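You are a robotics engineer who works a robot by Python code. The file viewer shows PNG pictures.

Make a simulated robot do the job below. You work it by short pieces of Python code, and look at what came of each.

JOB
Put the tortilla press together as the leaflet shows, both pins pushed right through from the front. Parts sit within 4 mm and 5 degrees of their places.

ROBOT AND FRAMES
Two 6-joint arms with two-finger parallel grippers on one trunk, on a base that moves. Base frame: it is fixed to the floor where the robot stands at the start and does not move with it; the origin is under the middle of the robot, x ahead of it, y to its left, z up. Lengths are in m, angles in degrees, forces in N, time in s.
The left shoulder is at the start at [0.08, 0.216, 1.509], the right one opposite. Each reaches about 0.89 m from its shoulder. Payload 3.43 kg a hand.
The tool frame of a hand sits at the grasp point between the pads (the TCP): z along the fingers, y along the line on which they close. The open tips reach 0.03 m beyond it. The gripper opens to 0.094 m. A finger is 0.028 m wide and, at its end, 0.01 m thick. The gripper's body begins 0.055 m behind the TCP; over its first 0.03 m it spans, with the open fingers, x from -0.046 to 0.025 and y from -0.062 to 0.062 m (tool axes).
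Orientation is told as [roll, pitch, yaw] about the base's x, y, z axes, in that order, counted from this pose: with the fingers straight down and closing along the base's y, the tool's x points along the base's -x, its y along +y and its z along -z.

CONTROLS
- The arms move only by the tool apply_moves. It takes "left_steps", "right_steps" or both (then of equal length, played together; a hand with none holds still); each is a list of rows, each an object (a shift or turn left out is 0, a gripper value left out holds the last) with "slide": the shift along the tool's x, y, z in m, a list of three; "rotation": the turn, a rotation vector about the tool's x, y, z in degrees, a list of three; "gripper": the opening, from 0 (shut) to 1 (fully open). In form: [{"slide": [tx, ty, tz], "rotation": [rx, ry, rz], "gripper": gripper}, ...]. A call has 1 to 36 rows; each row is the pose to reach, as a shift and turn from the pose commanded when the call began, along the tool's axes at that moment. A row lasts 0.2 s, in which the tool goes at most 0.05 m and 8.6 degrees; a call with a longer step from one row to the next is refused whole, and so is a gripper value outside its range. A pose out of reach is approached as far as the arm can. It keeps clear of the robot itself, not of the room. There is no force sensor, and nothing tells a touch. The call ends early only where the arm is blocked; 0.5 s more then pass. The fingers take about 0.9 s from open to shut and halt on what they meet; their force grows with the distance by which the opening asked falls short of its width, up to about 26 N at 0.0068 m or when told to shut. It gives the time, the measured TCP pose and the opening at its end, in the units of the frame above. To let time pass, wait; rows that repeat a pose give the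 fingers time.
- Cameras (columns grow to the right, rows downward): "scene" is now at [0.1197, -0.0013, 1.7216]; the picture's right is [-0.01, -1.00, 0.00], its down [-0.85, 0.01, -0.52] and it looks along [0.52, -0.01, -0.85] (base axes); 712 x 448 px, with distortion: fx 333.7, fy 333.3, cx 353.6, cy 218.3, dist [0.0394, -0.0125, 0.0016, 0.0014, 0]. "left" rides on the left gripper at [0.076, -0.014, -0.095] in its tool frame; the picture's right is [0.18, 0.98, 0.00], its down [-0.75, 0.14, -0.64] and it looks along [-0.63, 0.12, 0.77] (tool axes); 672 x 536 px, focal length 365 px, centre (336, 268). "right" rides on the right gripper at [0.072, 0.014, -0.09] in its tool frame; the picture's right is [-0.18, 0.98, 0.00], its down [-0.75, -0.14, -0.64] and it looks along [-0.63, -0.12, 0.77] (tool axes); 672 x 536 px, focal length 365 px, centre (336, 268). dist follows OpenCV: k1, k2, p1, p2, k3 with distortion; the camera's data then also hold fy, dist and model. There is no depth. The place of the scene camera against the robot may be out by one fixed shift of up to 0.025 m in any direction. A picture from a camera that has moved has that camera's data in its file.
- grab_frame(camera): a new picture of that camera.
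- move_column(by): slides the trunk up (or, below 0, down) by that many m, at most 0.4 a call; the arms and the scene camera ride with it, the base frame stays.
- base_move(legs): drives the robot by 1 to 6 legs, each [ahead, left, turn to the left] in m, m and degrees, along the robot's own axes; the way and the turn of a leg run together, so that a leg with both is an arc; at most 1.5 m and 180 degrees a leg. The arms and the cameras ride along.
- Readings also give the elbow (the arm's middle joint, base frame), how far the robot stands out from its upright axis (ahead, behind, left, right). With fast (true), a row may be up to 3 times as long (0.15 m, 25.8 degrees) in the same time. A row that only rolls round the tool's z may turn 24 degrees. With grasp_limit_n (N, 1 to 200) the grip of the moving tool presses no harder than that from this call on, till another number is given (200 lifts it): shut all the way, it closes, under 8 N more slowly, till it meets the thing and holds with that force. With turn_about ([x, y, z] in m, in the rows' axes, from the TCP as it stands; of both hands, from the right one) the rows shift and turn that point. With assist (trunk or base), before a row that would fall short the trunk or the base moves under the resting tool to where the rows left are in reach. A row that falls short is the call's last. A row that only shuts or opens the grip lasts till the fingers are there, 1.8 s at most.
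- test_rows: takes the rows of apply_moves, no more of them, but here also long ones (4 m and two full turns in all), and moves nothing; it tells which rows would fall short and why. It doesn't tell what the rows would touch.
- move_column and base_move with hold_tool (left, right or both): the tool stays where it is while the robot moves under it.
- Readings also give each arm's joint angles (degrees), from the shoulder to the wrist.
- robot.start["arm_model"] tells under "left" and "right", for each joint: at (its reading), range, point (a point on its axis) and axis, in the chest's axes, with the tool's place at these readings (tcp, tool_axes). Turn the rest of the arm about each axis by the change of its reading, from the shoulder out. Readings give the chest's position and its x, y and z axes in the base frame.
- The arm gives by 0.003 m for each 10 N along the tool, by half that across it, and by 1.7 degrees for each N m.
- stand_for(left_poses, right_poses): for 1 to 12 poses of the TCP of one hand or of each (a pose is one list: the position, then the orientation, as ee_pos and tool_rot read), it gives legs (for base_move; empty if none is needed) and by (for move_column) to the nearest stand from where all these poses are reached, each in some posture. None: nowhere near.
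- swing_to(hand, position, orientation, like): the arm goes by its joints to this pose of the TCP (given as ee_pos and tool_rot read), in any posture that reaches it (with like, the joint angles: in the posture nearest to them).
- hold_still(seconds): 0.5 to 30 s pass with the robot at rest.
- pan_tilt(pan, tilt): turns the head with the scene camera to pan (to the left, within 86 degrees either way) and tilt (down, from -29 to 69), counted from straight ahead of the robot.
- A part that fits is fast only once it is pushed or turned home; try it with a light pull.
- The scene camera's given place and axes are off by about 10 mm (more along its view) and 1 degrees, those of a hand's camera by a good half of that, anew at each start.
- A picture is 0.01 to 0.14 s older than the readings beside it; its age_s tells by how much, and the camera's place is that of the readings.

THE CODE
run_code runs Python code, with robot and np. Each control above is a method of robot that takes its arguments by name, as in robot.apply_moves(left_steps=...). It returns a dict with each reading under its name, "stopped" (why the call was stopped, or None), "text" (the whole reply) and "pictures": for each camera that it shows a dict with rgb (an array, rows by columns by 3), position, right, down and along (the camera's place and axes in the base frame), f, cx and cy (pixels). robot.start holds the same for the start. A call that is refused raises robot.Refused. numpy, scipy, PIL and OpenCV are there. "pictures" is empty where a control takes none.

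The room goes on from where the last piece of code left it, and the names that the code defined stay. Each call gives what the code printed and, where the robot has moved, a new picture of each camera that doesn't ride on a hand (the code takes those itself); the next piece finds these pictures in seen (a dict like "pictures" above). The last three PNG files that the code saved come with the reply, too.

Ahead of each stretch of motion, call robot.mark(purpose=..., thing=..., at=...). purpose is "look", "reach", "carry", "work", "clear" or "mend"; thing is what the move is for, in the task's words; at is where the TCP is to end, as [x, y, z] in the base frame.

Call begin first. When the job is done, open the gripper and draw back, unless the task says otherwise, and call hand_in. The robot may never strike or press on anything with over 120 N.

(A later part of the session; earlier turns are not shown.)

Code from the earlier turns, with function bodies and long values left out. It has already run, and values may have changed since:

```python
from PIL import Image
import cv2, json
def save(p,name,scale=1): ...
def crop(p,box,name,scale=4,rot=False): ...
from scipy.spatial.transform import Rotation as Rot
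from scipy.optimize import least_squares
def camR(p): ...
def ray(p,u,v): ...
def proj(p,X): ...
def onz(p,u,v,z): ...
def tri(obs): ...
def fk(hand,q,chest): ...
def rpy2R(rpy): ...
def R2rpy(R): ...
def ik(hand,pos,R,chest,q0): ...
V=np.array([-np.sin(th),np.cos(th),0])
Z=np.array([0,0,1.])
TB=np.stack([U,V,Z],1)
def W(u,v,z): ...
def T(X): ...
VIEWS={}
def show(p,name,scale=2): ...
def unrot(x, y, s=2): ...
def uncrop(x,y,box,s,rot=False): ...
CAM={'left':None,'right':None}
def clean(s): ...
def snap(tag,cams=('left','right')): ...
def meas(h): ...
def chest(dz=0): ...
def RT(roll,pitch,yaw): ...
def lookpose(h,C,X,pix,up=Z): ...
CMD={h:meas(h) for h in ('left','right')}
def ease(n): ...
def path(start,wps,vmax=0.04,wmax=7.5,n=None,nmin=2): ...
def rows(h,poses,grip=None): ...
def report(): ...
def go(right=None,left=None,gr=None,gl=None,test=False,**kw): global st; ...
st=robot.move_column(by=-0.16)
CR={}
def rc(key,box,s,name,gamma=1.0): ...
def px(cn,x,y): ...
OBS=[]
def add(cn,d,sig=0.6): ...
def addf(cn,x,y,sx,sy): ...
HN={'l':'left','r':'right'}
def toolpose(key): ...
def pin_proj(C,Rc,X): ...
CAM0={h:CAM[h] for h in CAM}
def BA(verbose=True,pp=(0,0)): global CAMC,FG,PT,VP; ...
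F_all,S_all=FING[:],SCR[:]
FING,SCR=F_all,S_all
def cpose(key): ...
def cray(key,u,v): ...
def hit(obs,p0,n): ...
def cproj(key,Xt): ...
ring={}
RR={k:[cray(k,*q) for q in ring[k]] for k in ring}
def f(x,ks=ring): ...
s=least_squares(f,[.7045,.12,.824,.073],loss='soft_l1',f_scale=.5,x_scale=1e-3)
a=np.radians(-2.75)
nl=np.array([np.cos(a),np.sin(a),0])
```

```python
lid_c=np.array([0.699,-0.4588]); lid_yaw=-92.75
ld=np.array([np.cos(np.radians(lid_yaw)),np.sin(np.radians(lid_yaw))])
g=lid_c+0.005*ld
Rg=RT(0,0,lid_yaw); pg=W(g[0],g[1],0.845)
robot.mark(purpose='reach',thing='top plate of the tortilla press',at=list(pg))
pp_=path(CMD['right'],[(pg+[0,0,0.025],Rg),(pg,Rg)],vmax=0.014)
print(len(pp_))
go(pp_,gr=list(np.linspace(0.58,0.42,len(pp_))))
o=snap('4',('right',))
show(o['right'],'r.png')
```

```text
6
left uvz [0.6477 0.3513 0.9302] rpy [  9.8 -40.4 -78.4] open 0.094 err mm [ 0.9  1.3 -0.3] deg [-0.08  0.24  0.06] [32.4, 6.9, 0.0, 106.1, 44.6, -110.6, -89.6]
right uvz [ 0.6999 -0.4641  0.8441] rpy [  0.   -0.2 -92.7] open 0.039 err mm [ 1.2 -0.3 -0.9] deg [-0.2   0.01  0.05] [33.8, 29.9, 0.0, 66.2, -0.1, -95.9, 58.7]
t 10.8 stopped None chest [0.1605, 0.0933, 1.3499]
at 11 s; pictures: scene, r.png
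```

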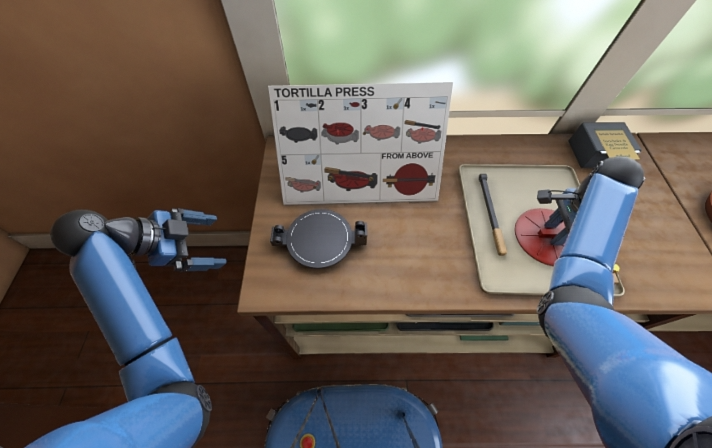

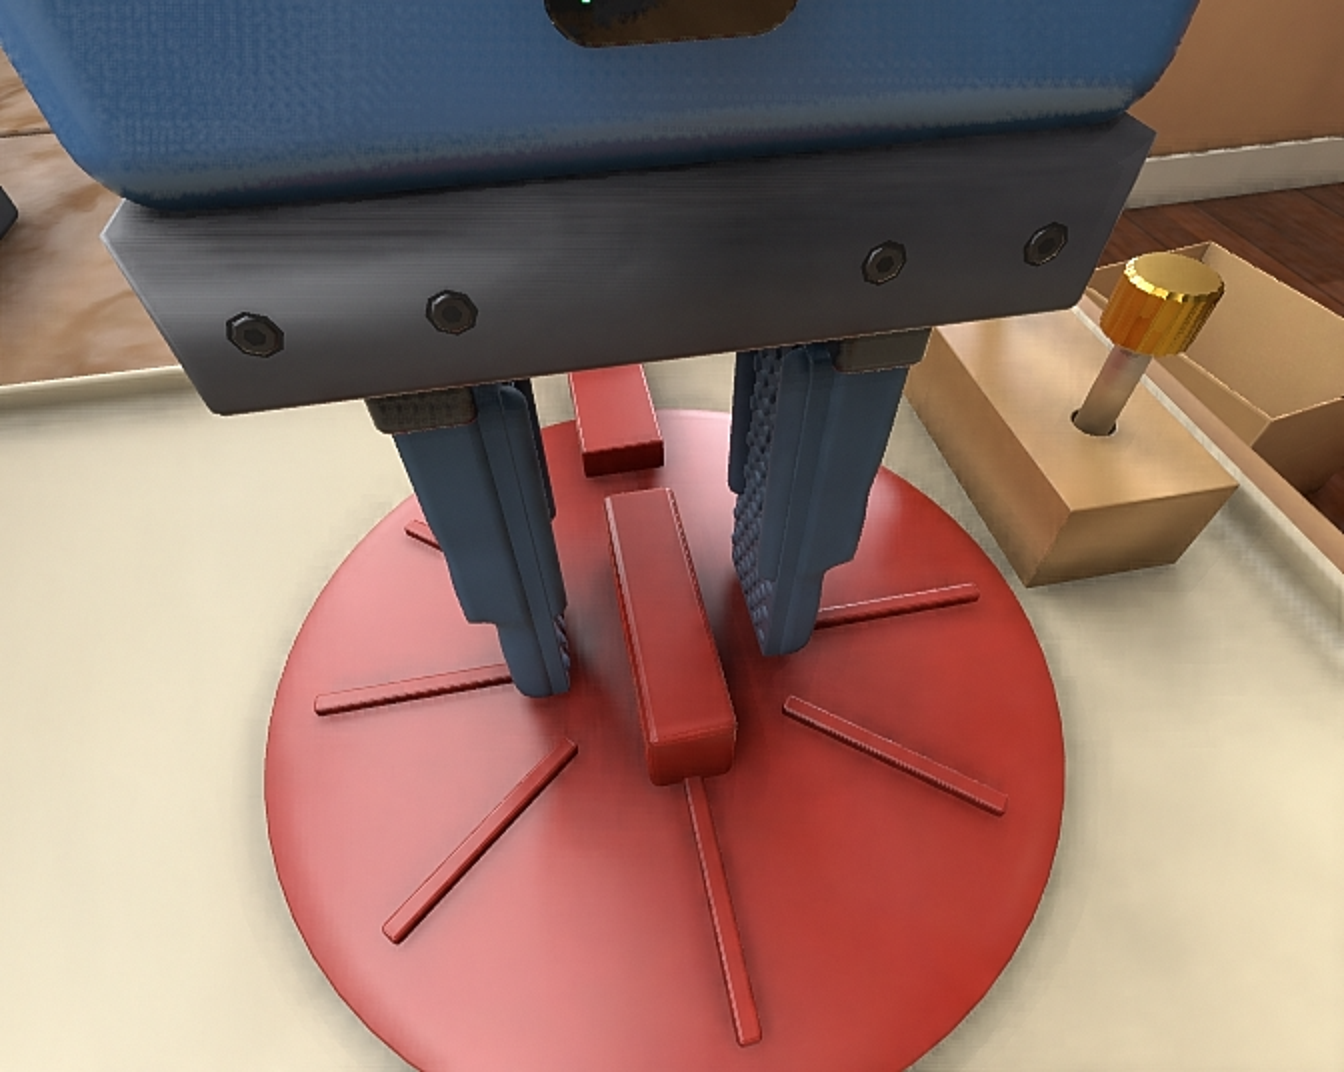

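```python
def Fv(k): CR['F'+k]=(k,(0,0,672,536),2,True); return 'F'+k
add(Fv('4_r'),dict(No=(316,705),NWo=(390,935),NWi=(572,743),NEo=(410,524),Wo=(750,1043),SWi=(788,703),SWo=(1004,804),So=(978,591),lugWb=(583,451),lugWf=(664,440),pin1=(1175,275),h1=(1094,420),bkTbW=(1072,511),bkTfW=(1238,486),bkBbW=(1028,586),bkBfW=(1173,563)),0.8)
BA(False,pp=(0.5,0.5))
print((PT['No']+PT['So'])/2,(PT['NWi']+PT['SEi'])/2,PT['pin1'],T(VP['4_r'][0]))
st_=go([CMD['right']],gr=0.0)
o=snap('5',('right',))
show(o['right'],'r.png')
```

```text
cost 58.39580630974642 rms 0.4824931766867236 0.5629189874968633
left [-0.5293 -0.3492 -7.2497  0.093   0.5672 -0.2329] [0.7377 0.3339 1.0131 0.0898 0.1544 0.1247] 
right [ 13.4021  -0.3092 -11.8755  -0.5337  -0.2577   0.3165] [0.7614 0.3126 1.0261 0.0818 0.1307 0.1274] 
fing [ -0.7086   0.7628   0.3753   4.1927   1.4632   3.1026 -13.7088 -13.6853]
worst [('ribWf', '1_r', array([-2.5,  0.8])), ('lugWf', '0_r', array([ 0.3, -2.1])), ('ribWf', '0_r', array([ 0.1, -1.7])), ('SEi', '0_r', array([-1. ,  1.5])), ('bkTfW', '4_r', array([-0.2,  1.4])), ('RpTb', '0_l', array([0.2, 1.3]))]
[[0.3, 0.4], [0.5, -0.1], [0.2, 1.5], [0.2, 0.3], [0.6, -0.2], [-0.5, -0.9], [-0.1, 0.4], [0.7, -0.9], [1.1, -1.0], [-0.6, 1.4], [-0.3, -0.4], [0.3, 0.2], [-0.4, -0.1], [0.0, 0.2], [-0.2, 0.2], [-0.2, 0.0], [0.4, -0.2], [-0.4, 0.1]]
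[ 0.6994 -0.4589  0.812 ] [ 0.6993 -0.4594  0.8116] [ 0.5896 -0.482   0.8693] [ 0.6997 -0.4642  0.8444]
left uvz [0.6476 0.3513 0.9302] rpy [  9.8 -40.4 -78.4] open 0.094 err mm [ 0.7  1.3 -0.3] deg [-0.08  0.24  0.06] [32.4, 6.9, 0.0, 106.1, 44.6, -110.6, -89.6]
right uvz [ 0.6995 -0.4641  0.844 ] rpy [ -0.1  -0.1 -92.7] open 0.0157 err mm [ 0.8 -0.3 -1. ] deg [-0.1   0.1   0.05] [33.8, 29.9, 0.0, 66.1, -0.2, -96.0, 58.7]
t 11.6 stopped None chest [0.1603, 0.0933, 1.3499]
at 12 s; pictures: scene, r.png
```

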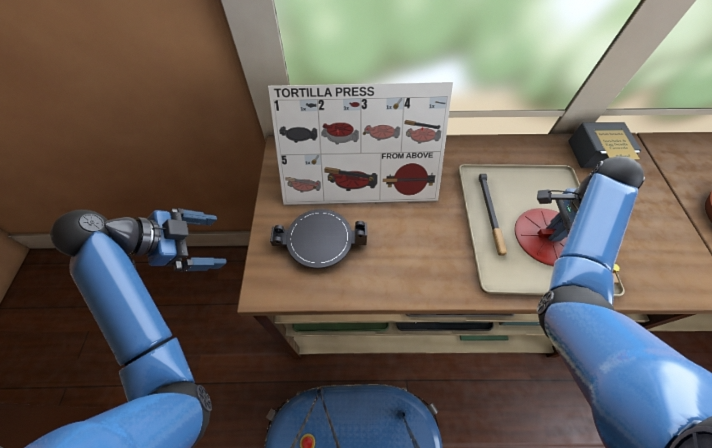

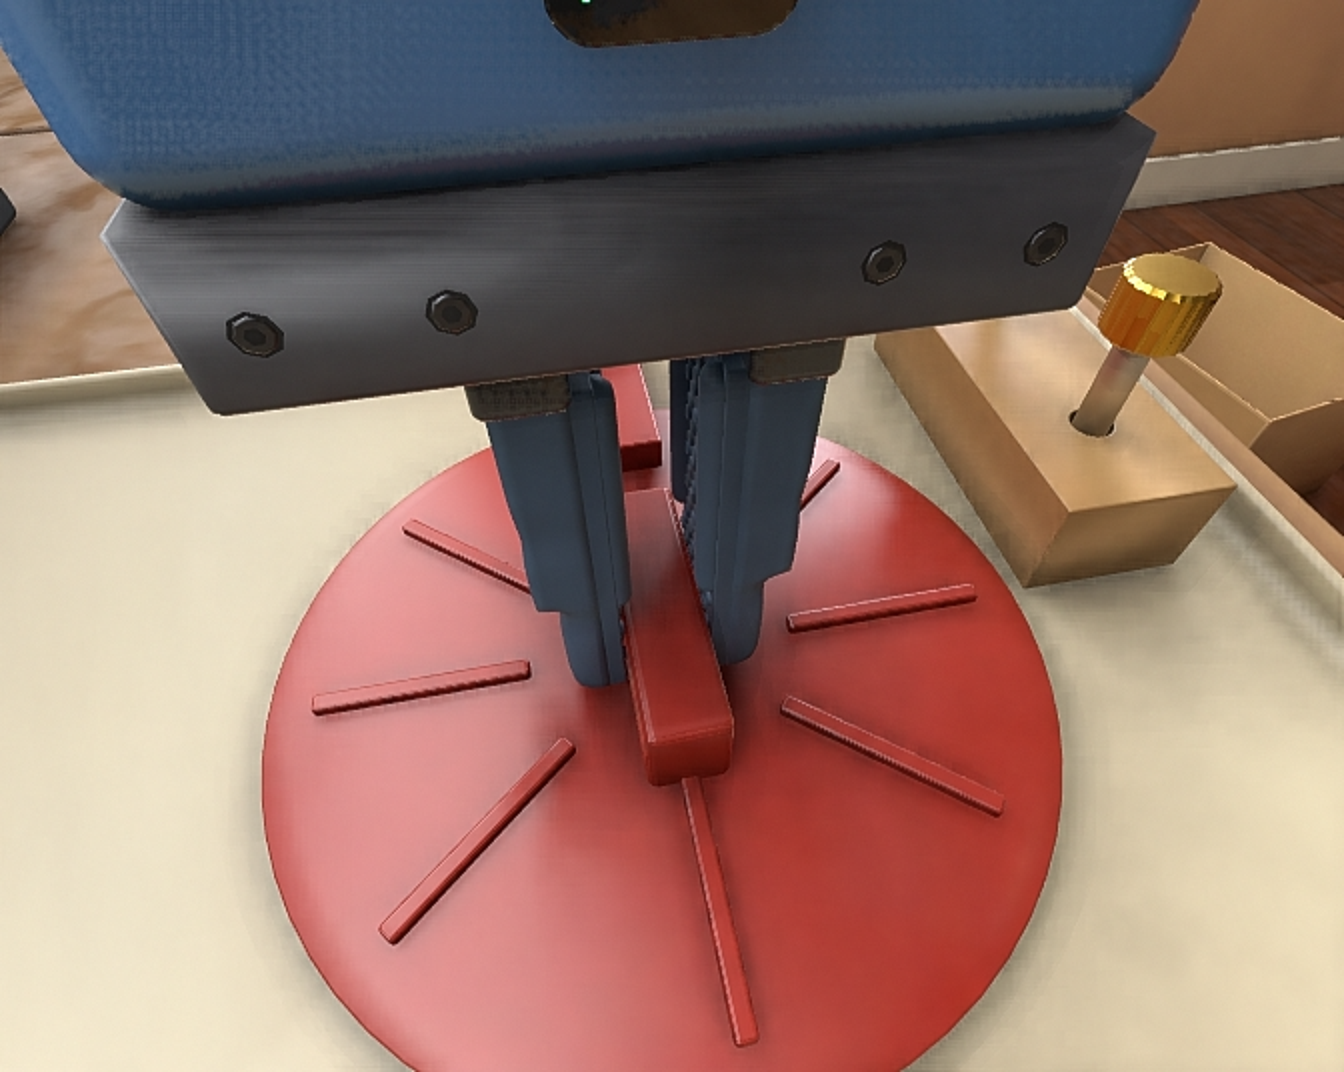

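```python
base_c=np.array([0.7045,0.1207]); base_yaw=87.76
bd=np.array([np.cos(np.radians(base_yaw)),np.sin(np.radians(base_yaw))])
tp=base_c+0.005*bd
print(tp)
def tilt_fwd(a,R): return Rot.from_rotvec(-V*np.radians(a)).as_matrix()@R
def check(h,poses,q0=None,pr=False):
    q=np.array(st[h+'_joint angles'] if q0 is None else q0,float); worst=0; Q=[]
    for p,R in poses:
        q,e=ik(h,p,R,chest(),q); worst=max(worst,e); Q.append(q)
        if pr: print(T(p),np.round(q,0),round(e,1))
    Q=np.array(Q); print('worst',round(worst,2),'min',Q.min(0).round(0),'max',Q.max(0).round(0),'max step',np.abs(np.diff(Q,axis=0)).max(0).round(0) if len(Q)>1 else '')
    return Q
wps=[(W(0.701,-0.462,0.885),RT(0,0,-92)),(W(0.71,-0.36,0.925),RT(0,0,-60)),(W(0.715,-0.17,0.935),tilt_fwd(5,RT(0,0,5))),(W(0.712,0.0,0.938),tilt_fwd(3,RT(0,0,60))),(W(tp[0],tp[1]-0.002,0.928),RT(0,0,base_yaw))]
pc=path(CMD['right'],wps,vmax=0.035,wmax=7.5)
print(len(pc)); Q=check('right',pc,pr=True)
_=go(pc,test=True)
```

```text
[0.7047 0.1257]
31
[ 0.6994 -0.4636  0.8585] [ 34.  30.   0.  69.  -0. -98.  59.] 0.0
[ 0.7002 -0.463   0.8743] [  34.   30.    0.   71.   -0. -101.   59.] 0.0
[ 0.7012 -0.4617  0.8863] [  33.   30.    0.   73.   -0. -103.   58.] 0.0
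[ 0.7024 -0.4563  0.8951] [  33.   30.    0.   75.   -0. -105.   54.] 0.0
[ 0.704  -0.4441  0.9037] [  32.   29.    0.   77.   -0. -107.   50.] 0.0
[ 0.7058 -0.4251  0.9116] [  30.   28.    0.   81.   -0. -109.   47.] 0.0
[ 0.7076 -0.4011  0.9183] [  27.   27.    0.   84.   -0. -111.   43.] 0.0
[ 0.7092 -0.3754  0.9231] [  25.   26.    0.   87.   -0. -113.   40.] 0.0
[ 0.7103 -0.3528  0.9257] [  22.   24.    0.   90.   -0. -114.   35.] 0.0
[ 0.7112 -0.3311  0.9276] [  20.   23.    0.   92.   -0. -114.   31.] 0.0
[ 0.7121 -0.3089  0.9292] [  17.   22.    0.   94.   -0. -115.   26.] 0.0
[ 0.7129 -0.2862  0.9307] [  14.   21.    0.   96.   -0. -115.   20.] 0.0
[ 0.7136 -0.2632  0.9319] [  12.   20.    0.   98.   -0. -115.   15.] 0.2
[ 0.7142 -0.2397  0.9329] [   9.   19.    0.   99.   -0. -115.   10.] 0.1
[ 0.7146 -0.2158  0.9337] [   6.   18.    0.  100.   -0. -115.    4.] 0.0
[ 0.7149 -0.1915  0.9344] [   3.   18.    0.  101.   -0. -115.   -1.] 0.0
[ 0.715  -0.1668  0.9351] [  -0.   18.    0.  102.    0. -114.   -6.] 0.0
[ 0.7149 -0.1427  0.9357] [  -3.   18.    0.  102.   -0. -115.  -11.] 0.0
[ 0.7147 -0.1194  0.9364] [  -6.   18.    0.  101.   -0. -115.  -16.] 0.0
[ 0.7143 -0.0967  0.9369] [  -9.   19.    0.  100.   -0. -115.  -21.] 0.2
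[ 0.7138 -0.0742  0.9373] [ -12.   19.    0.   99.   -1. -115.  -26.] 0.4
[ 0.7133 -0.0517  0.9377] [ -15.   20.    0.   98.   -1. -115.  -31.] 0.1
[ 0.7128 -0.0291  0.9379] [ -17.   21.    0.   97.   -1. -115.  -35.] 0.0
[ 0.7122 -0.0066  0.938 ] [ -20.   22.    0.   95.   -1. -115.  -39.] 0.0
[0.7114 0.016  0.9377] [ -23.   24.    0.   93.   -1. -114.  -42.] 0.0
[0.7103 0.0384 0.9364] [ -25.   25.    0.   90.   -1. -114.  -45.] 0.0
[0.709  0.0599 0.9345] [ -27.   27.    0.   88.   -1. -113.  -48.] 0.0
[0.7077 0.0796 0.9326] [ -29.   28.    0.   85.   -0. -112.  -50.] 0.0
[0.7065 0.097  0.9308] [ -31.   29.    0.   82.   -0. -111.  -52.] 0.0
[0.7055 0.1118 0.9292] [ -32.   31.    0.   80.   -0. -110.  -53.] 0.0
[0.7047 0.1237 0.928 ] [ -33.   32.    0.   78.    0. -110.  -55.] 0.0
worst 0.37 min [ -33.   18.    0.   69.   -1. -115.  -55.] max [ 34.  32.   0. 102.   0. -98.  59.] max step [3. 1. 0. 3. 0. 3. 5.]
right hand would fall short: row 31 (row 31: joint 6 at its end (1 is at the shoulder); short by 0.005 m and 133.0 degrees; another posture of the arm reaches the last pose; with assist the robot looks for a place from which the rows are in reach)
at 12 s; pictures: scene
```

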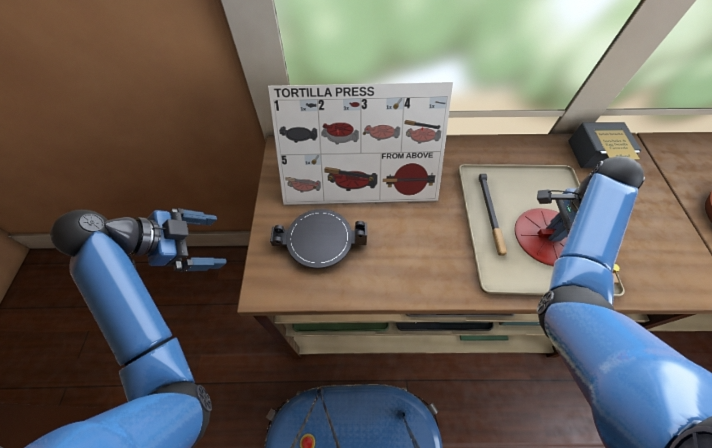

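```python
wps=[(W(0.701,-0.462,0.885),RT(0,0,-92)),(W(0.71,-0.36,0.922),tilt_fwd(1,RT(0,0,-60))),(W(0.715,-0.17,0.935),tilt_fwd(7.5,RT(0,0,5))),(W(0.712,0.0,0.938),tilt_fwd(4,RT(0,0,60))),(W(tp[0],tp[1]-0.002,0.928),RT(0,0,86.5))]
pc=path(CMD['right'],wps,vmax=0.035,wmax=7.5)
Q=check('right',pc)
r=go(pc,test=True)
if 'every row' in r['text']:
    robot.mark(purpose='carry',thing='top plate of the tortilla press',at=list(W(tp[0],tp[1],0.864)))
    go(pc)
    o=snap('6',('left','right','scene'))
    show(o['left'],'l.png');show(o['right'],'r.png')
```

```text
worst 0.0 min [ -33.   16.    0.   69.   -1. -114.  -53.] max [ 34.  32.   0. 104.   0. -98.  59.] max step [3. 2. 0. 4. 0. 3. 5.]
every row is in reach
left uvz [0.6482 0.3512 0.9298] rpy [  9.9 -40.4 -78.3] open 0.094 err mm [ 1.4  1.2 -0.7] deg [-0.06  0.17  0.22] [32.4, 6.9, 0.0, 106.1, 44.6, -110.6, -89.6]
right uvz [0.705  0.1237 0.9279] rpy [-0.1  0.1 86.2] open 0.0158 err mm [ 0.4  0.  -0.1] deg [-0.11 -0.09 -0.3 ] [-33.2, 31.5, 0.0, 78.6, -0.2, -109.9, -53.4]
t 18.8 stopped None chest [0.1608, 0.0955, 1.3492]
at 19 s; pictures: scene, l.png, r.png
```

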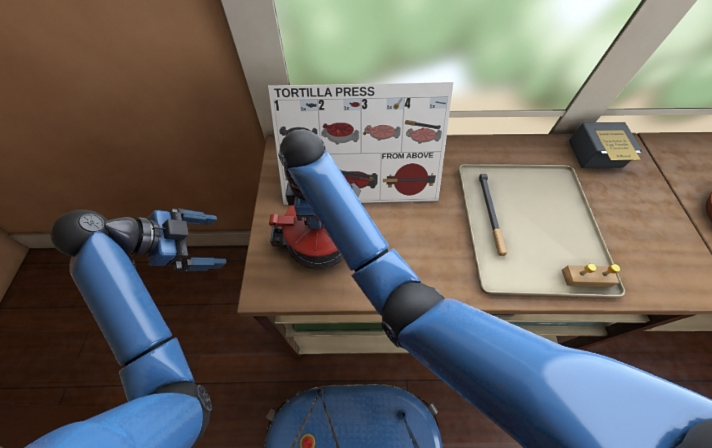

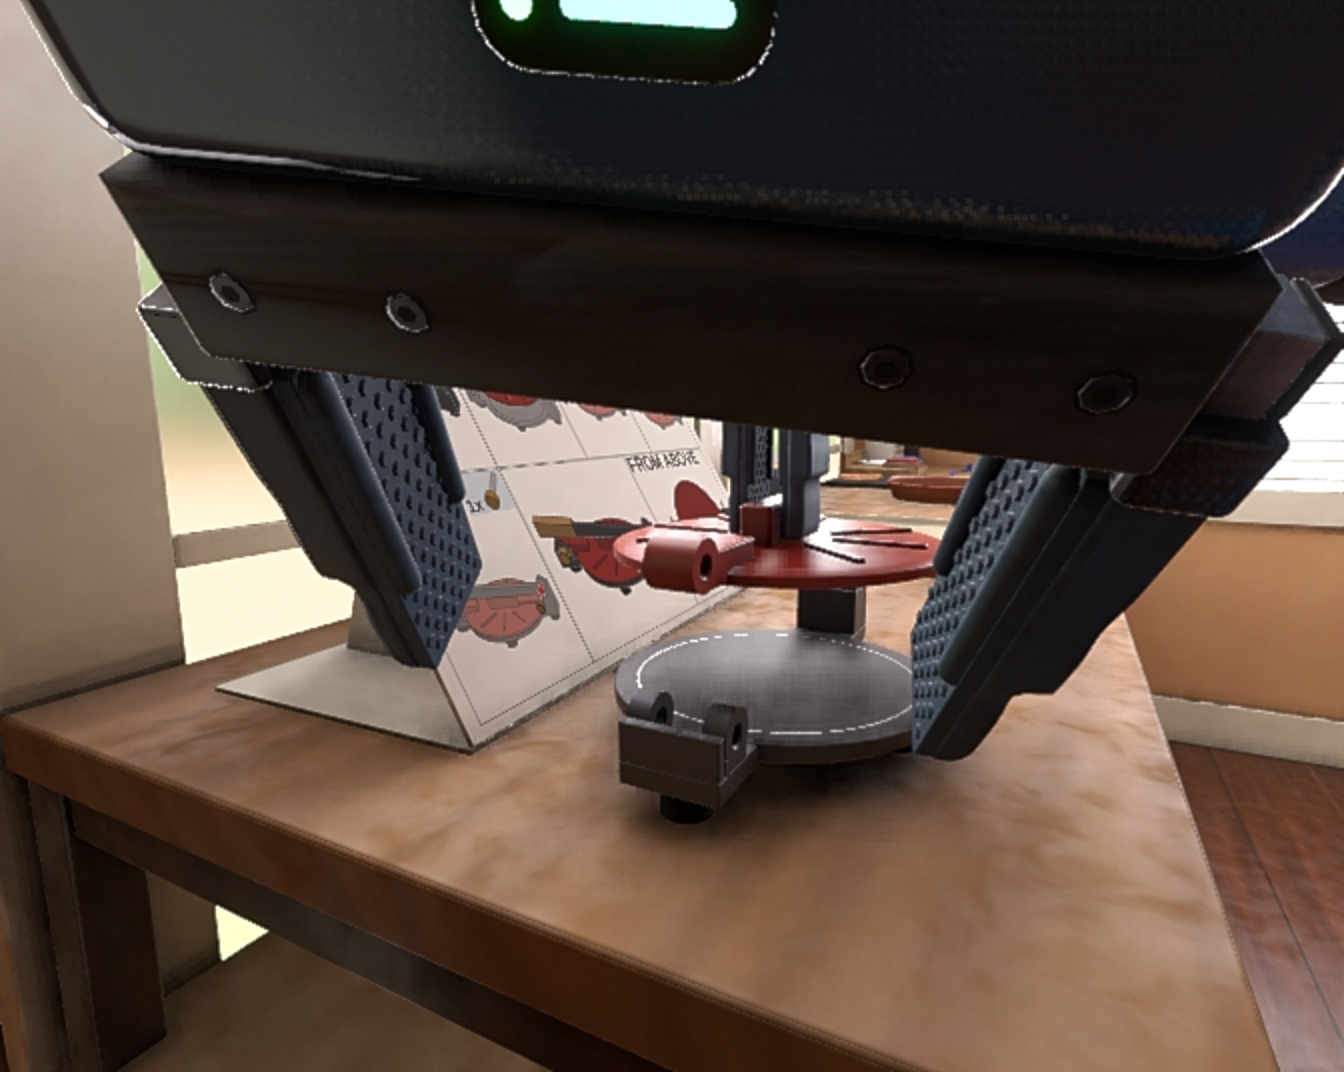

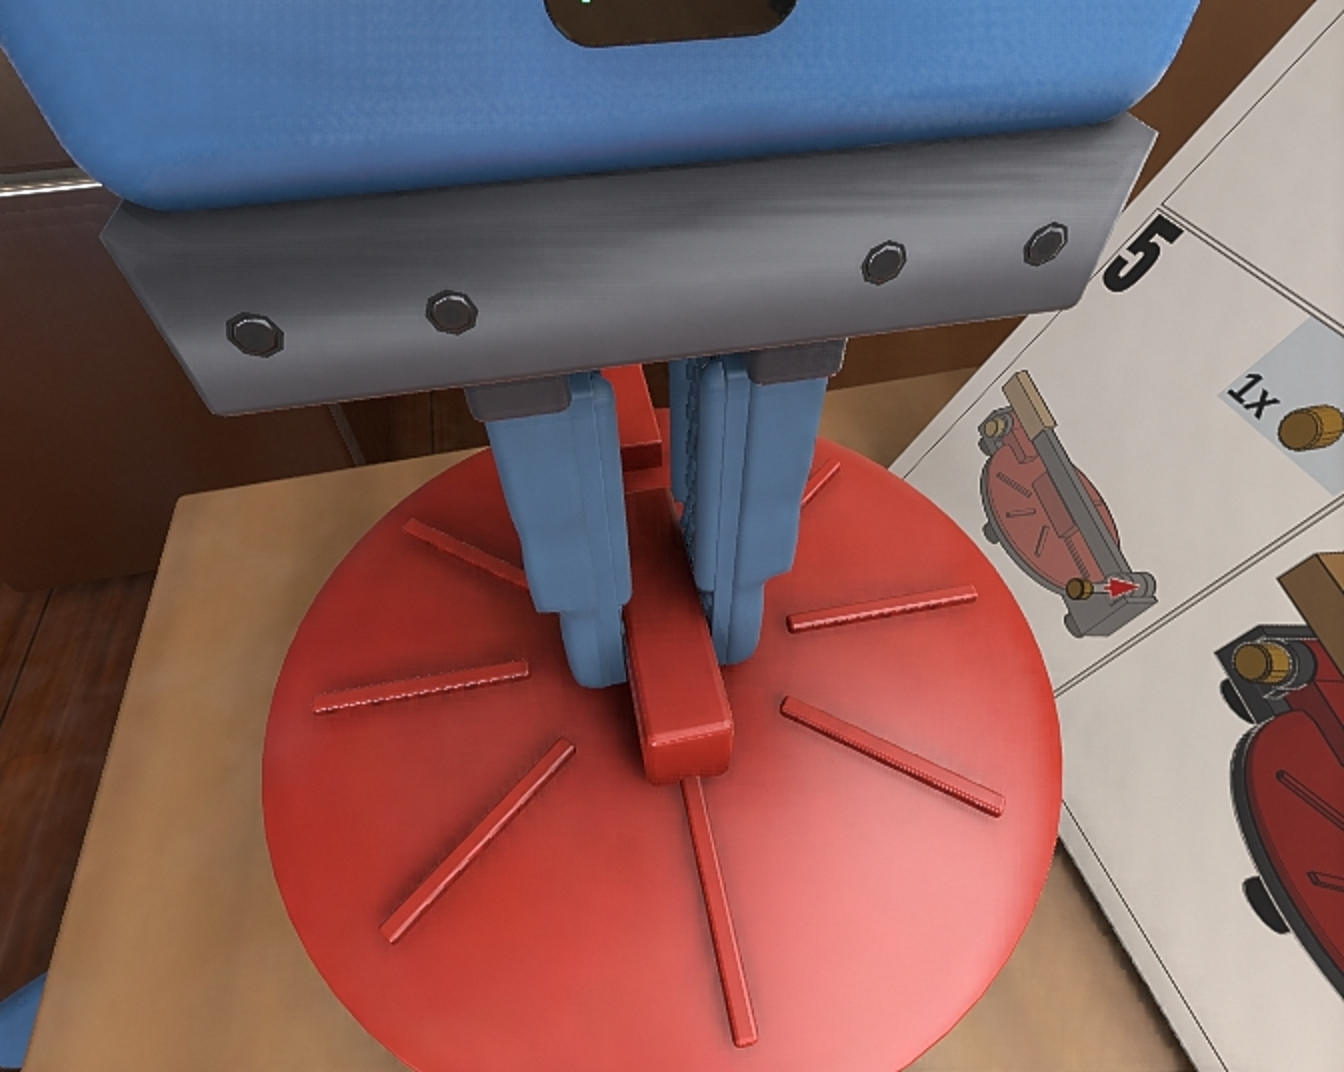

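```python
def register(key,ref,boxes):
    """left camera stood still: get its small turn from static patches (turned-picture boxes)"""
    A=cv2.cvtColor(np.ascontiguousarray(VIEWS[ref]['rgb'][::-1,::-1]).astype(np.uint8),cv2.COLOR_RGB2GRAY).astype(np.float32)
    B=cv2.cvtColor(np.ascontiguousarray(VIEWS[key]['rgb'][::-1,::-1]).astype(np.uint8),cv2.COLOR_RGB2GRAY).astype(np.float32)
    out=[]
    for b in boxes:
        M=np.array([[1,0,b[0]],[0,1,b[1]]],np.float32)
        try:
            cc,M=cv2.findTransformECC(A[b[1]:b[3],b[0]:b[2]],B,M,cv2.MOTION_TRANSLATION,(3,100,1e-6),None,3)
            out.append((M[0,2]-b[0],M[1,2]-b[1],cc))
        except cv2.error: out.append((np.nan,np.nan,0))
    return np.array(out)
boxes=[(305,362,380,418),(222,345,262,385),(100,330,170,365),(565,330,610,420)]
print(register('6_l','3_l',boxes))
def setshift(key,ref,sh):
    p,R=VP[ref]; Rc=R@CAMC['left'][1]; C=p+R@CAMC['left'][0]
    # picture content moved by sh in the turned picture -> by -sh in the raw one
    d0=np.array([0,(160-268)/365.2,1]);d1=d0+np.array([-sh[0],-sh[1],0])/365.2
    dR=Rot.align_vectors([d0/np.linalg.norm(d0)],[d1/np.linalg.norm(d1)])[0].as_matrix()
    Rn=Rc@dR@CAMC['left'][1].T
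    VP[key]=(C-Rn@CAMC['left'][0],Rn)
sh=register('6_l','3_l',boxes)[0,:2]; setshift('6_l','3_l',sh)
def overlay(cn,pts,lines=(),color=(0,255,0)):
    from PIL import ImageDraw
    key,box,s,rot=CR[cn]; im=Image.open(cn+'.png').convert('RGB'); d=ImageDraw.Draw(im)
    def tr(X):
        uv=cproj(key,X); 
        if rot: uv=np.array([671,535])-uv
        return (uv-box[:2]+.5)*s-.5
    for X in pts:
        x,y=tr(X)[0]; d.line([x-6,y,x+6,y],fill=color);d.line([x,y-6,x,y+6],fill=color)
    for Ls in lines:
        d.line([tuple(q) for q in tr(Ls)],fill=color)
    im.save(cn+'.png')
def circ(c,n,r,m=40):
    n=np.array(n,float);a=np.cross(n,Z) if abs(n[2])<.9 else np.array([1.,0,0]);a/=np.linalg.norm(a);b=np.cross(n,a)
    t=np.linspace(0,2*np.pi,m+1); return np.array(c)+r*(np.outer(np.cos(t),a)+np.outer(np.sin(t),b))
def tool2T(x,h='right',pose=None):
    p,R=pose or meas(h); return T(p+np.atleast_2d(x)@R.T)
bn=np.array([np.cos(np.radians(-2.24)),np.sin(np.radians(-2.24)),0])
eyeF=np.array([-0.0952,0.010,0.0282]); eyeB=np.array([-0.0952,-0.010,0.0282])
rc('6_l',(295,240,475,425),7.5,'a.png',0.6)
n_=T(meas('right')[1][:,1])
overlay('a',[PT['Lh'],PT['LwTf'],PT['LwTb'],PT['LwBf']],[circ(tool2T(eyeF)[0],n_,.0115),circ(tool2T(eyeF)[0],n_,.005),circ(tool2T(eyeB)[0],n_,.0115),circ(PT['Lh'],bn,.005)])
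print(tool2T(eyeF))
```

```text
[[ 1.4128 -1.8171  0.8926]
 [ 0.8924 -1.7614  0.9862]
 [ 0.8151 -1.5923  0.9957]
 [ 1.557   0.1618  0.9947]]
[[0.7014 0.2193 0.8995]]
at 19 s; pictures: a.png
```

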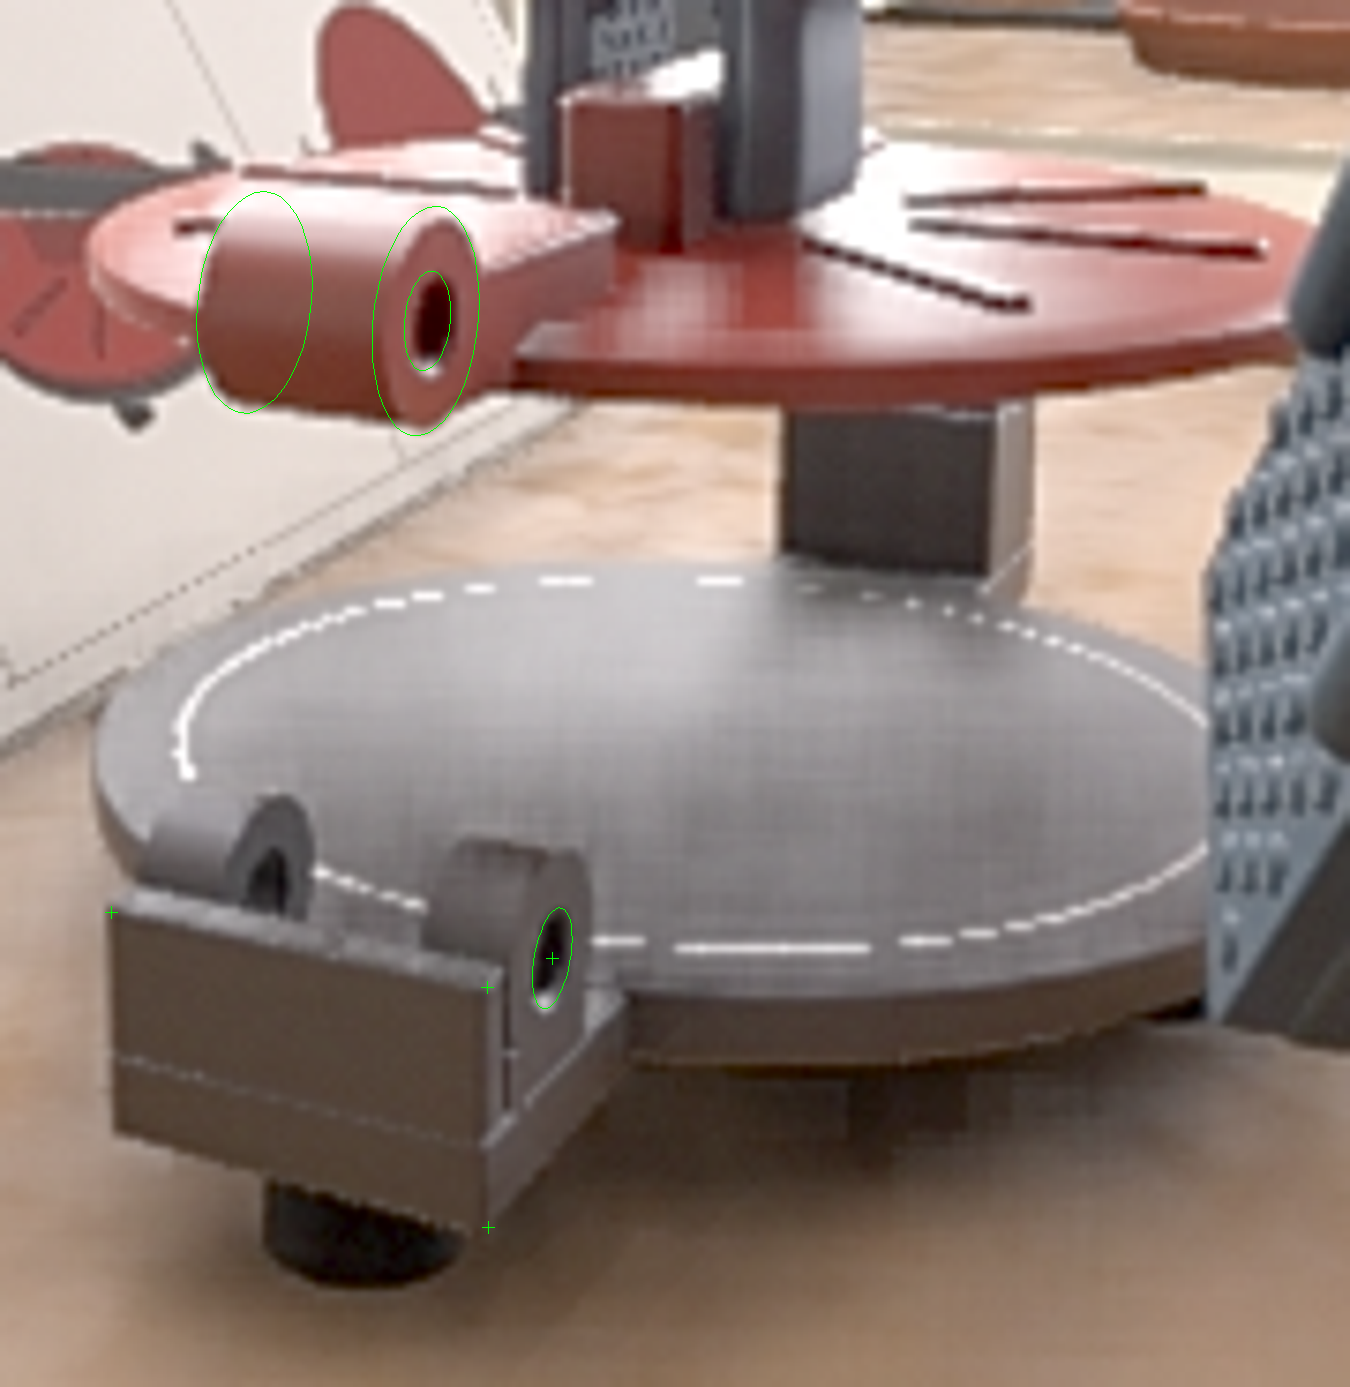

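```python
Rp=RT(0,0,base_yaw+0.1)
pp_=path(CMD['right'],[(W(tp[0]-0.0004,tp[1]-0.0008,0.884),Rp)],vmax=0.013)
go(pp_)
o=snap('7',('left',))
def regL(key,box=None):
    r=register(key,'3_l',boxes); print(r.round(2).tolist()); setshift(key,'3_l',r[0,:2])
regL('7_l')
rc('7_l',(295,280,475,425),7.5,'a.png',0.6)
n_=T(meas('right')[1][:,1])
overlay('a',[PT['Lh'],PT['LwTf'],PT['LwTb'],PT['LwBf']],[circ(tool2T(eyeF)[0],n_,.005),circ(PT['Lh'],bn,.005)])
print(tool2T(eyeF))
```

```text
left uvz [0.6481 0.3511 0.9298] rpy [  9.9 -40.4 -78.3] open 0.094 err mm [ 1.2  1.1 -0.7] deg [-0.06  0.17  0.22] [32.4, 6.9, 0.0, 106.1, 44.6, -110.6, -89.6]
right uvz [0.7055 0.1241 0.8829] rpy [ 0.2 -0.1 88. ] open 0.0158 err mm [ 1.2 -0.8 -1.1] deg [0.11 0.2  0.14] [-33.1, 30.2, 0.0, 72.7, 0.2, -102.9, -54.9]
t 20.2 stopped None chest [0.1608, 0.0954, 1.3492]
[[1.26, -1.35, 0.73], [0.64, -1.64, 0.98], [0.65, -1.47, 1.0], [1.25, -0.0, 1.0]]
[[0.6987 0.2197 0.8549]]
at 20 s; pictures: scene, a.png
```

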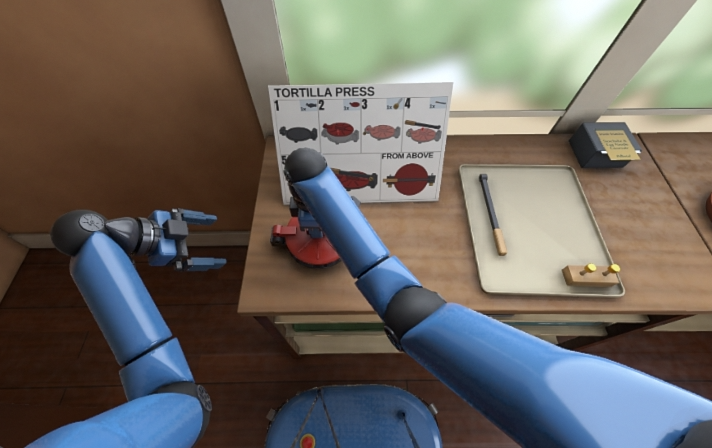

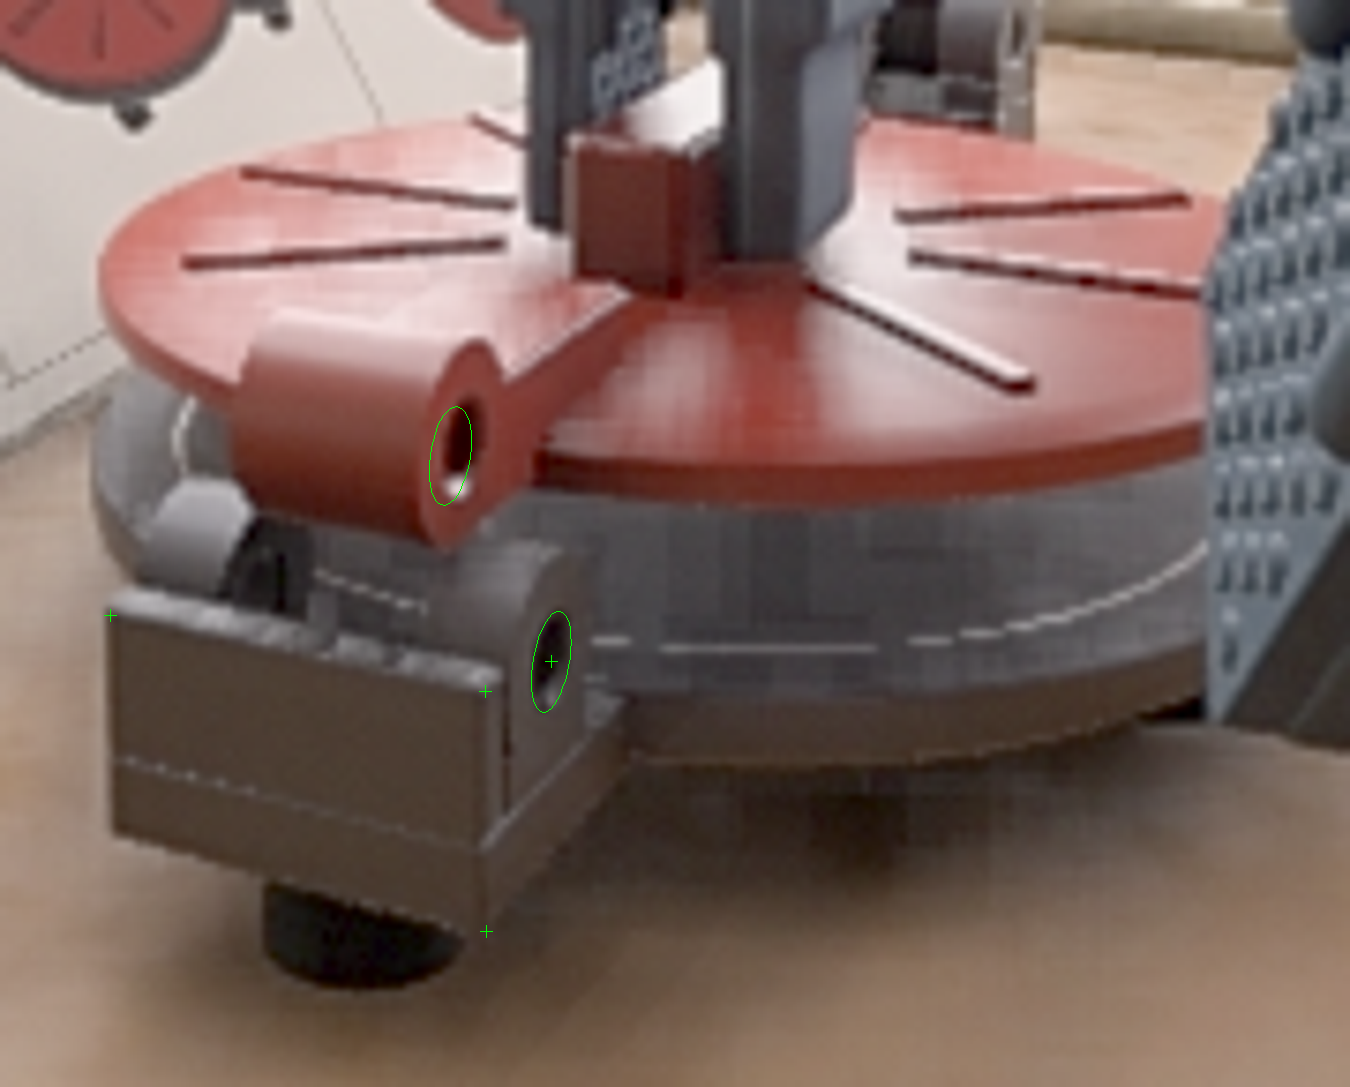

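```python
pp_=path(CMD['right'],[(W(tp[0]+0.0003,tp[1]-0.0006,0.878),Rp),(W(tp[0]+0.0003,tp[1],0.8632),Rp)],vmax=0.006)
go(pp_)
o=snap('8',('left','right'))
regL('8_l')
rc('8_l',(295,280,475,425),7.5,'a.png',0.6)
n_=T(meas('right')[1][:,1])
overlay('a',[PT['Lh'],PT['LwTf'],PT['LwTb'],PT['LwBf']],[circ(PT['Lh'],bn,.005),circ([.7045,.1207,.824],Z,.0823)])
print(tool2T(eyeF)); show(o['right'],'r.png')
```

```text
left uvz [0.6478 0.3511 0.93  ] rpy [ 10.  -40.4 -78.3] open 0.094 err mm [ 1.   1.1 -0.5] deg [-0.05  0.1   0.29] [32.4, 6.9, 0.0, 106.1, 44.6, -110.6, -89.6]
right uvz [0.706  0.1237 0.863 ] rpy [-0.1 -0.2 87.8] open 0.0158 err mm [ 1.  -2.  -0.2] deg [ 0.2  -0.11 -0.06] [-33.2, 30.1, 0.0, 69.3, 0.0, -99.3, -54.9]
t 21.4 stopped None chest [0.1605, 0.0953, 1.3492]
[[0.86, -1.5, 0.76], [0.58, -1.4, 0.99], [0.66, -1.29, 1.0], [1.07, -0.06, 1.0]]
[[0.6997 0.2193 0.8351]]
at 21 s; pictures: scene, a.png, r.png
```

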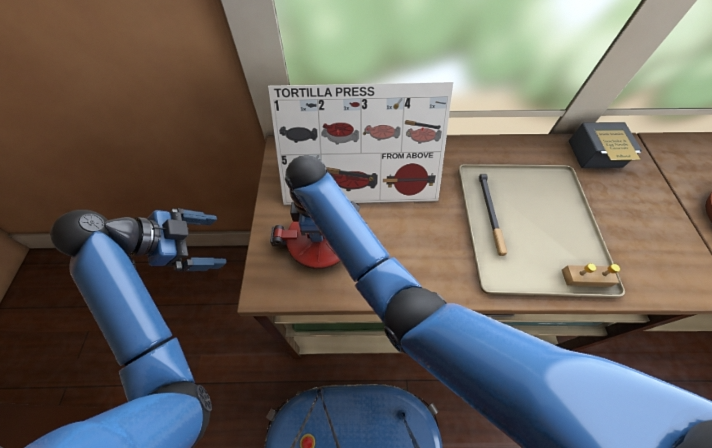

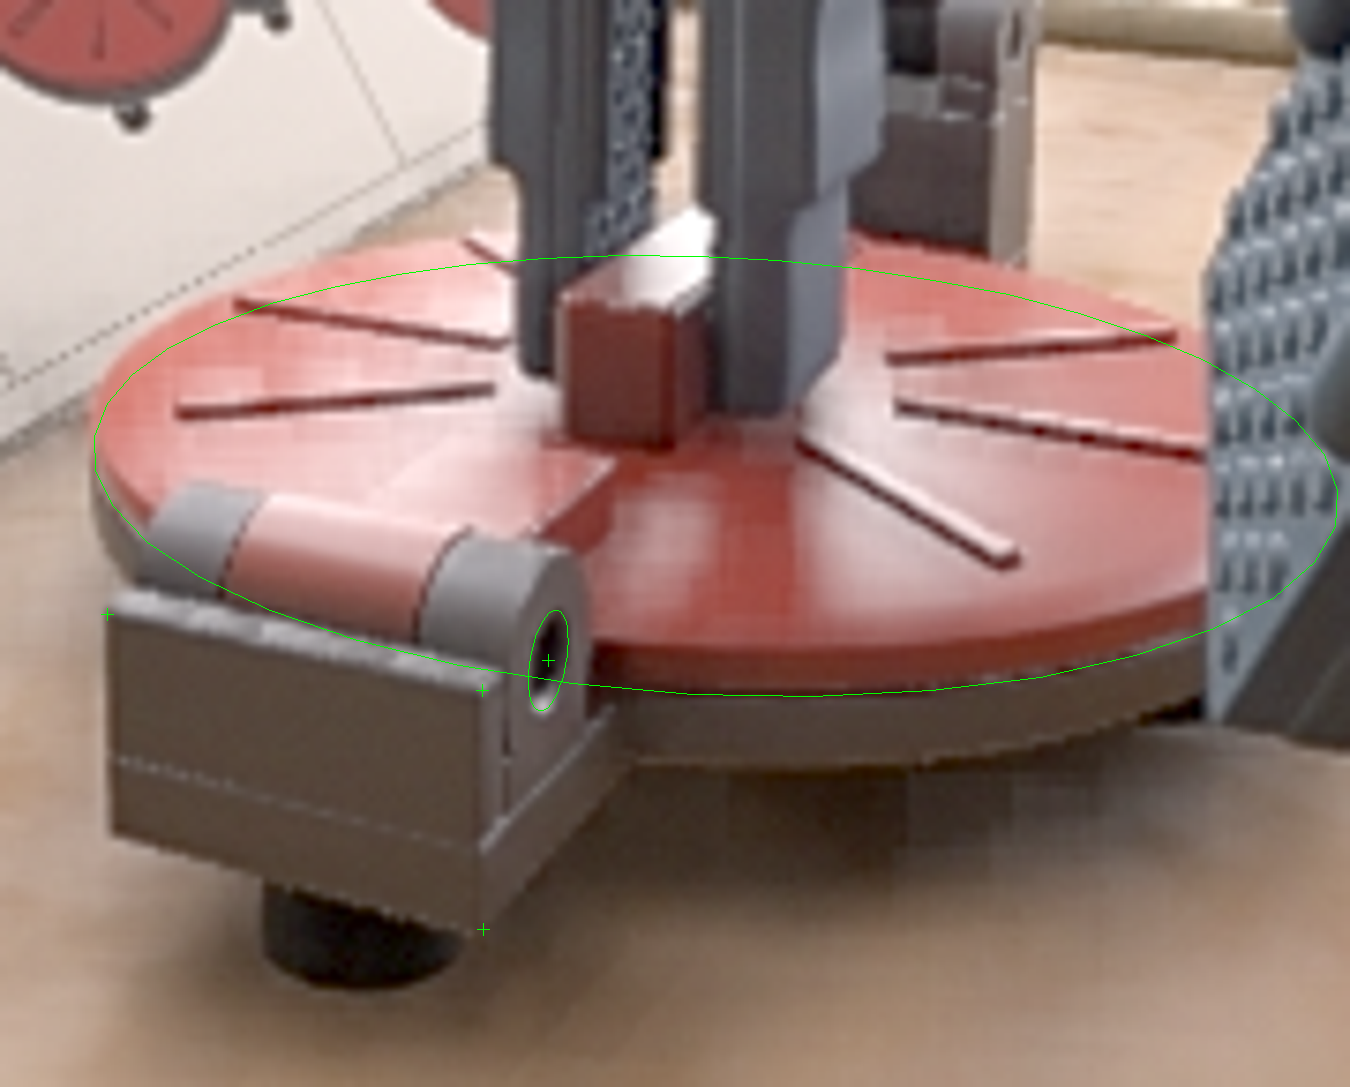

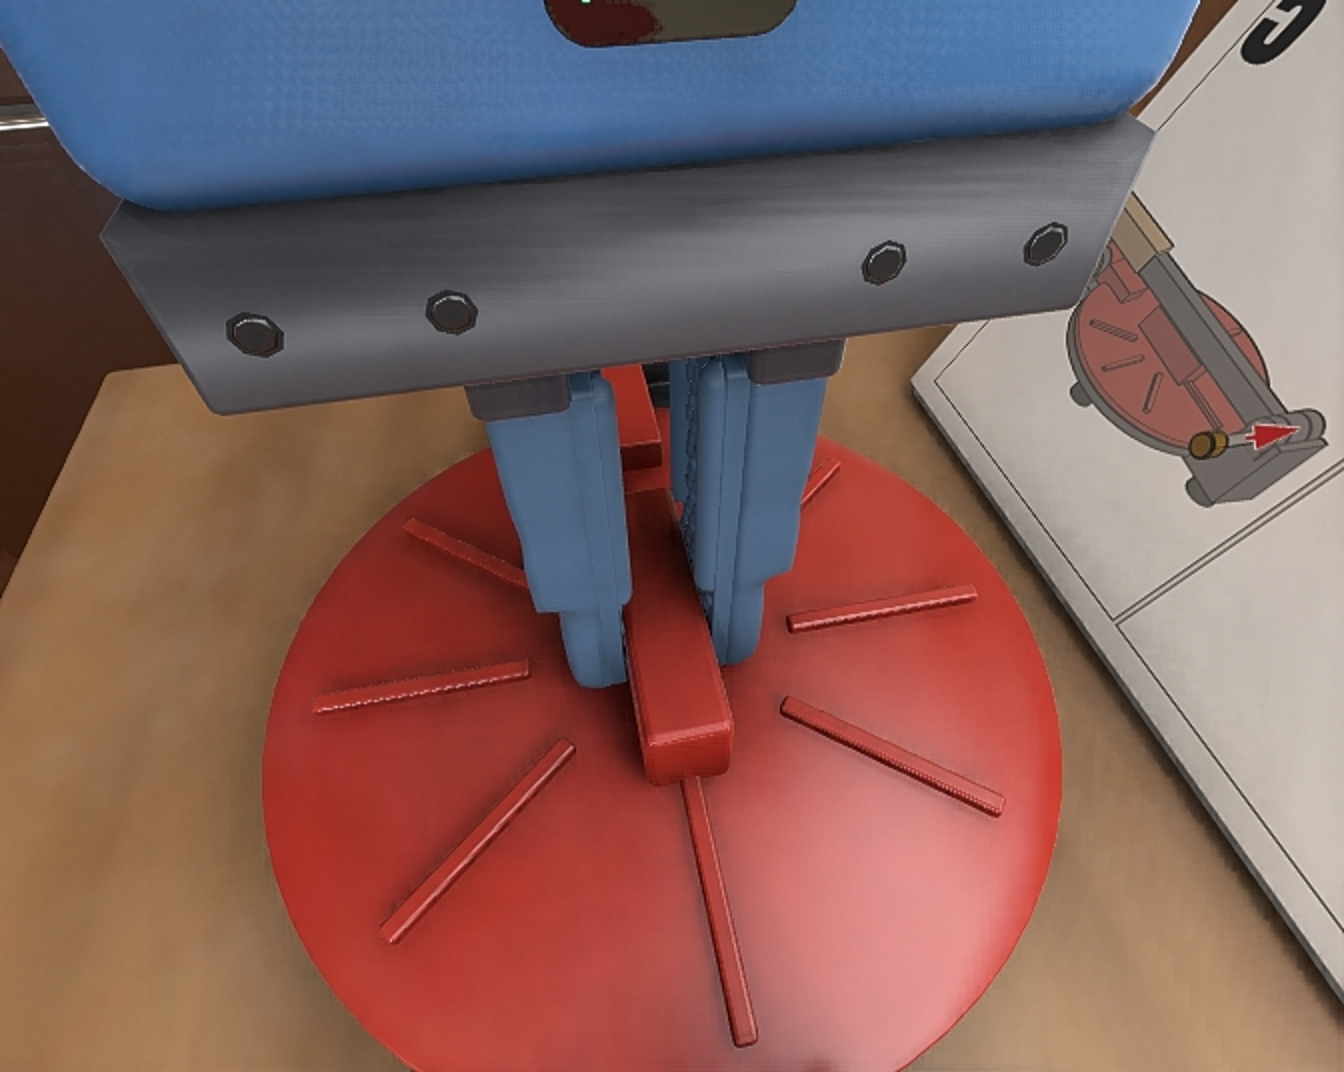

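```python
p1=PT['pin1'].copy();p2=PT['pin2'].copy();print(p1,p2,PT['h1'],PT['h2'])
def pinlines(p,rh=.010,lh=.016,rs=.004):
    L=[circ(p,Z,rh-.001),circ(p-[0,0,.001],Z,rh),circ(p-[0,0,lh],Z,rh),circ([p[0],p[1],.8317],Z,rs),circ([p[0],p[1],.8317],Z,.005)]
    return L
rc('4_r',(510,110,640,240),9,'a.png'); overlay('a',[],pinlines(p1))
rc('3_r',(470,170,600,320),8,'b.png'); overlay('b',[],pinlines(p1)+pinlines(p2))
rc('0_r',(345,250,430,320),12,'c.png'); overlay('c',[],pinlines(p1)+pinlines(p2))
```

```text
[ 0.5896 -0.482   0.8693] [ 0.5871 -0.5319  0.8691] [ 0.5892 -0.4821  0.8317] [ 0.5868 -0.5322  0.8315]
at 21 s; pictures: a.png, b.png, c.png
```

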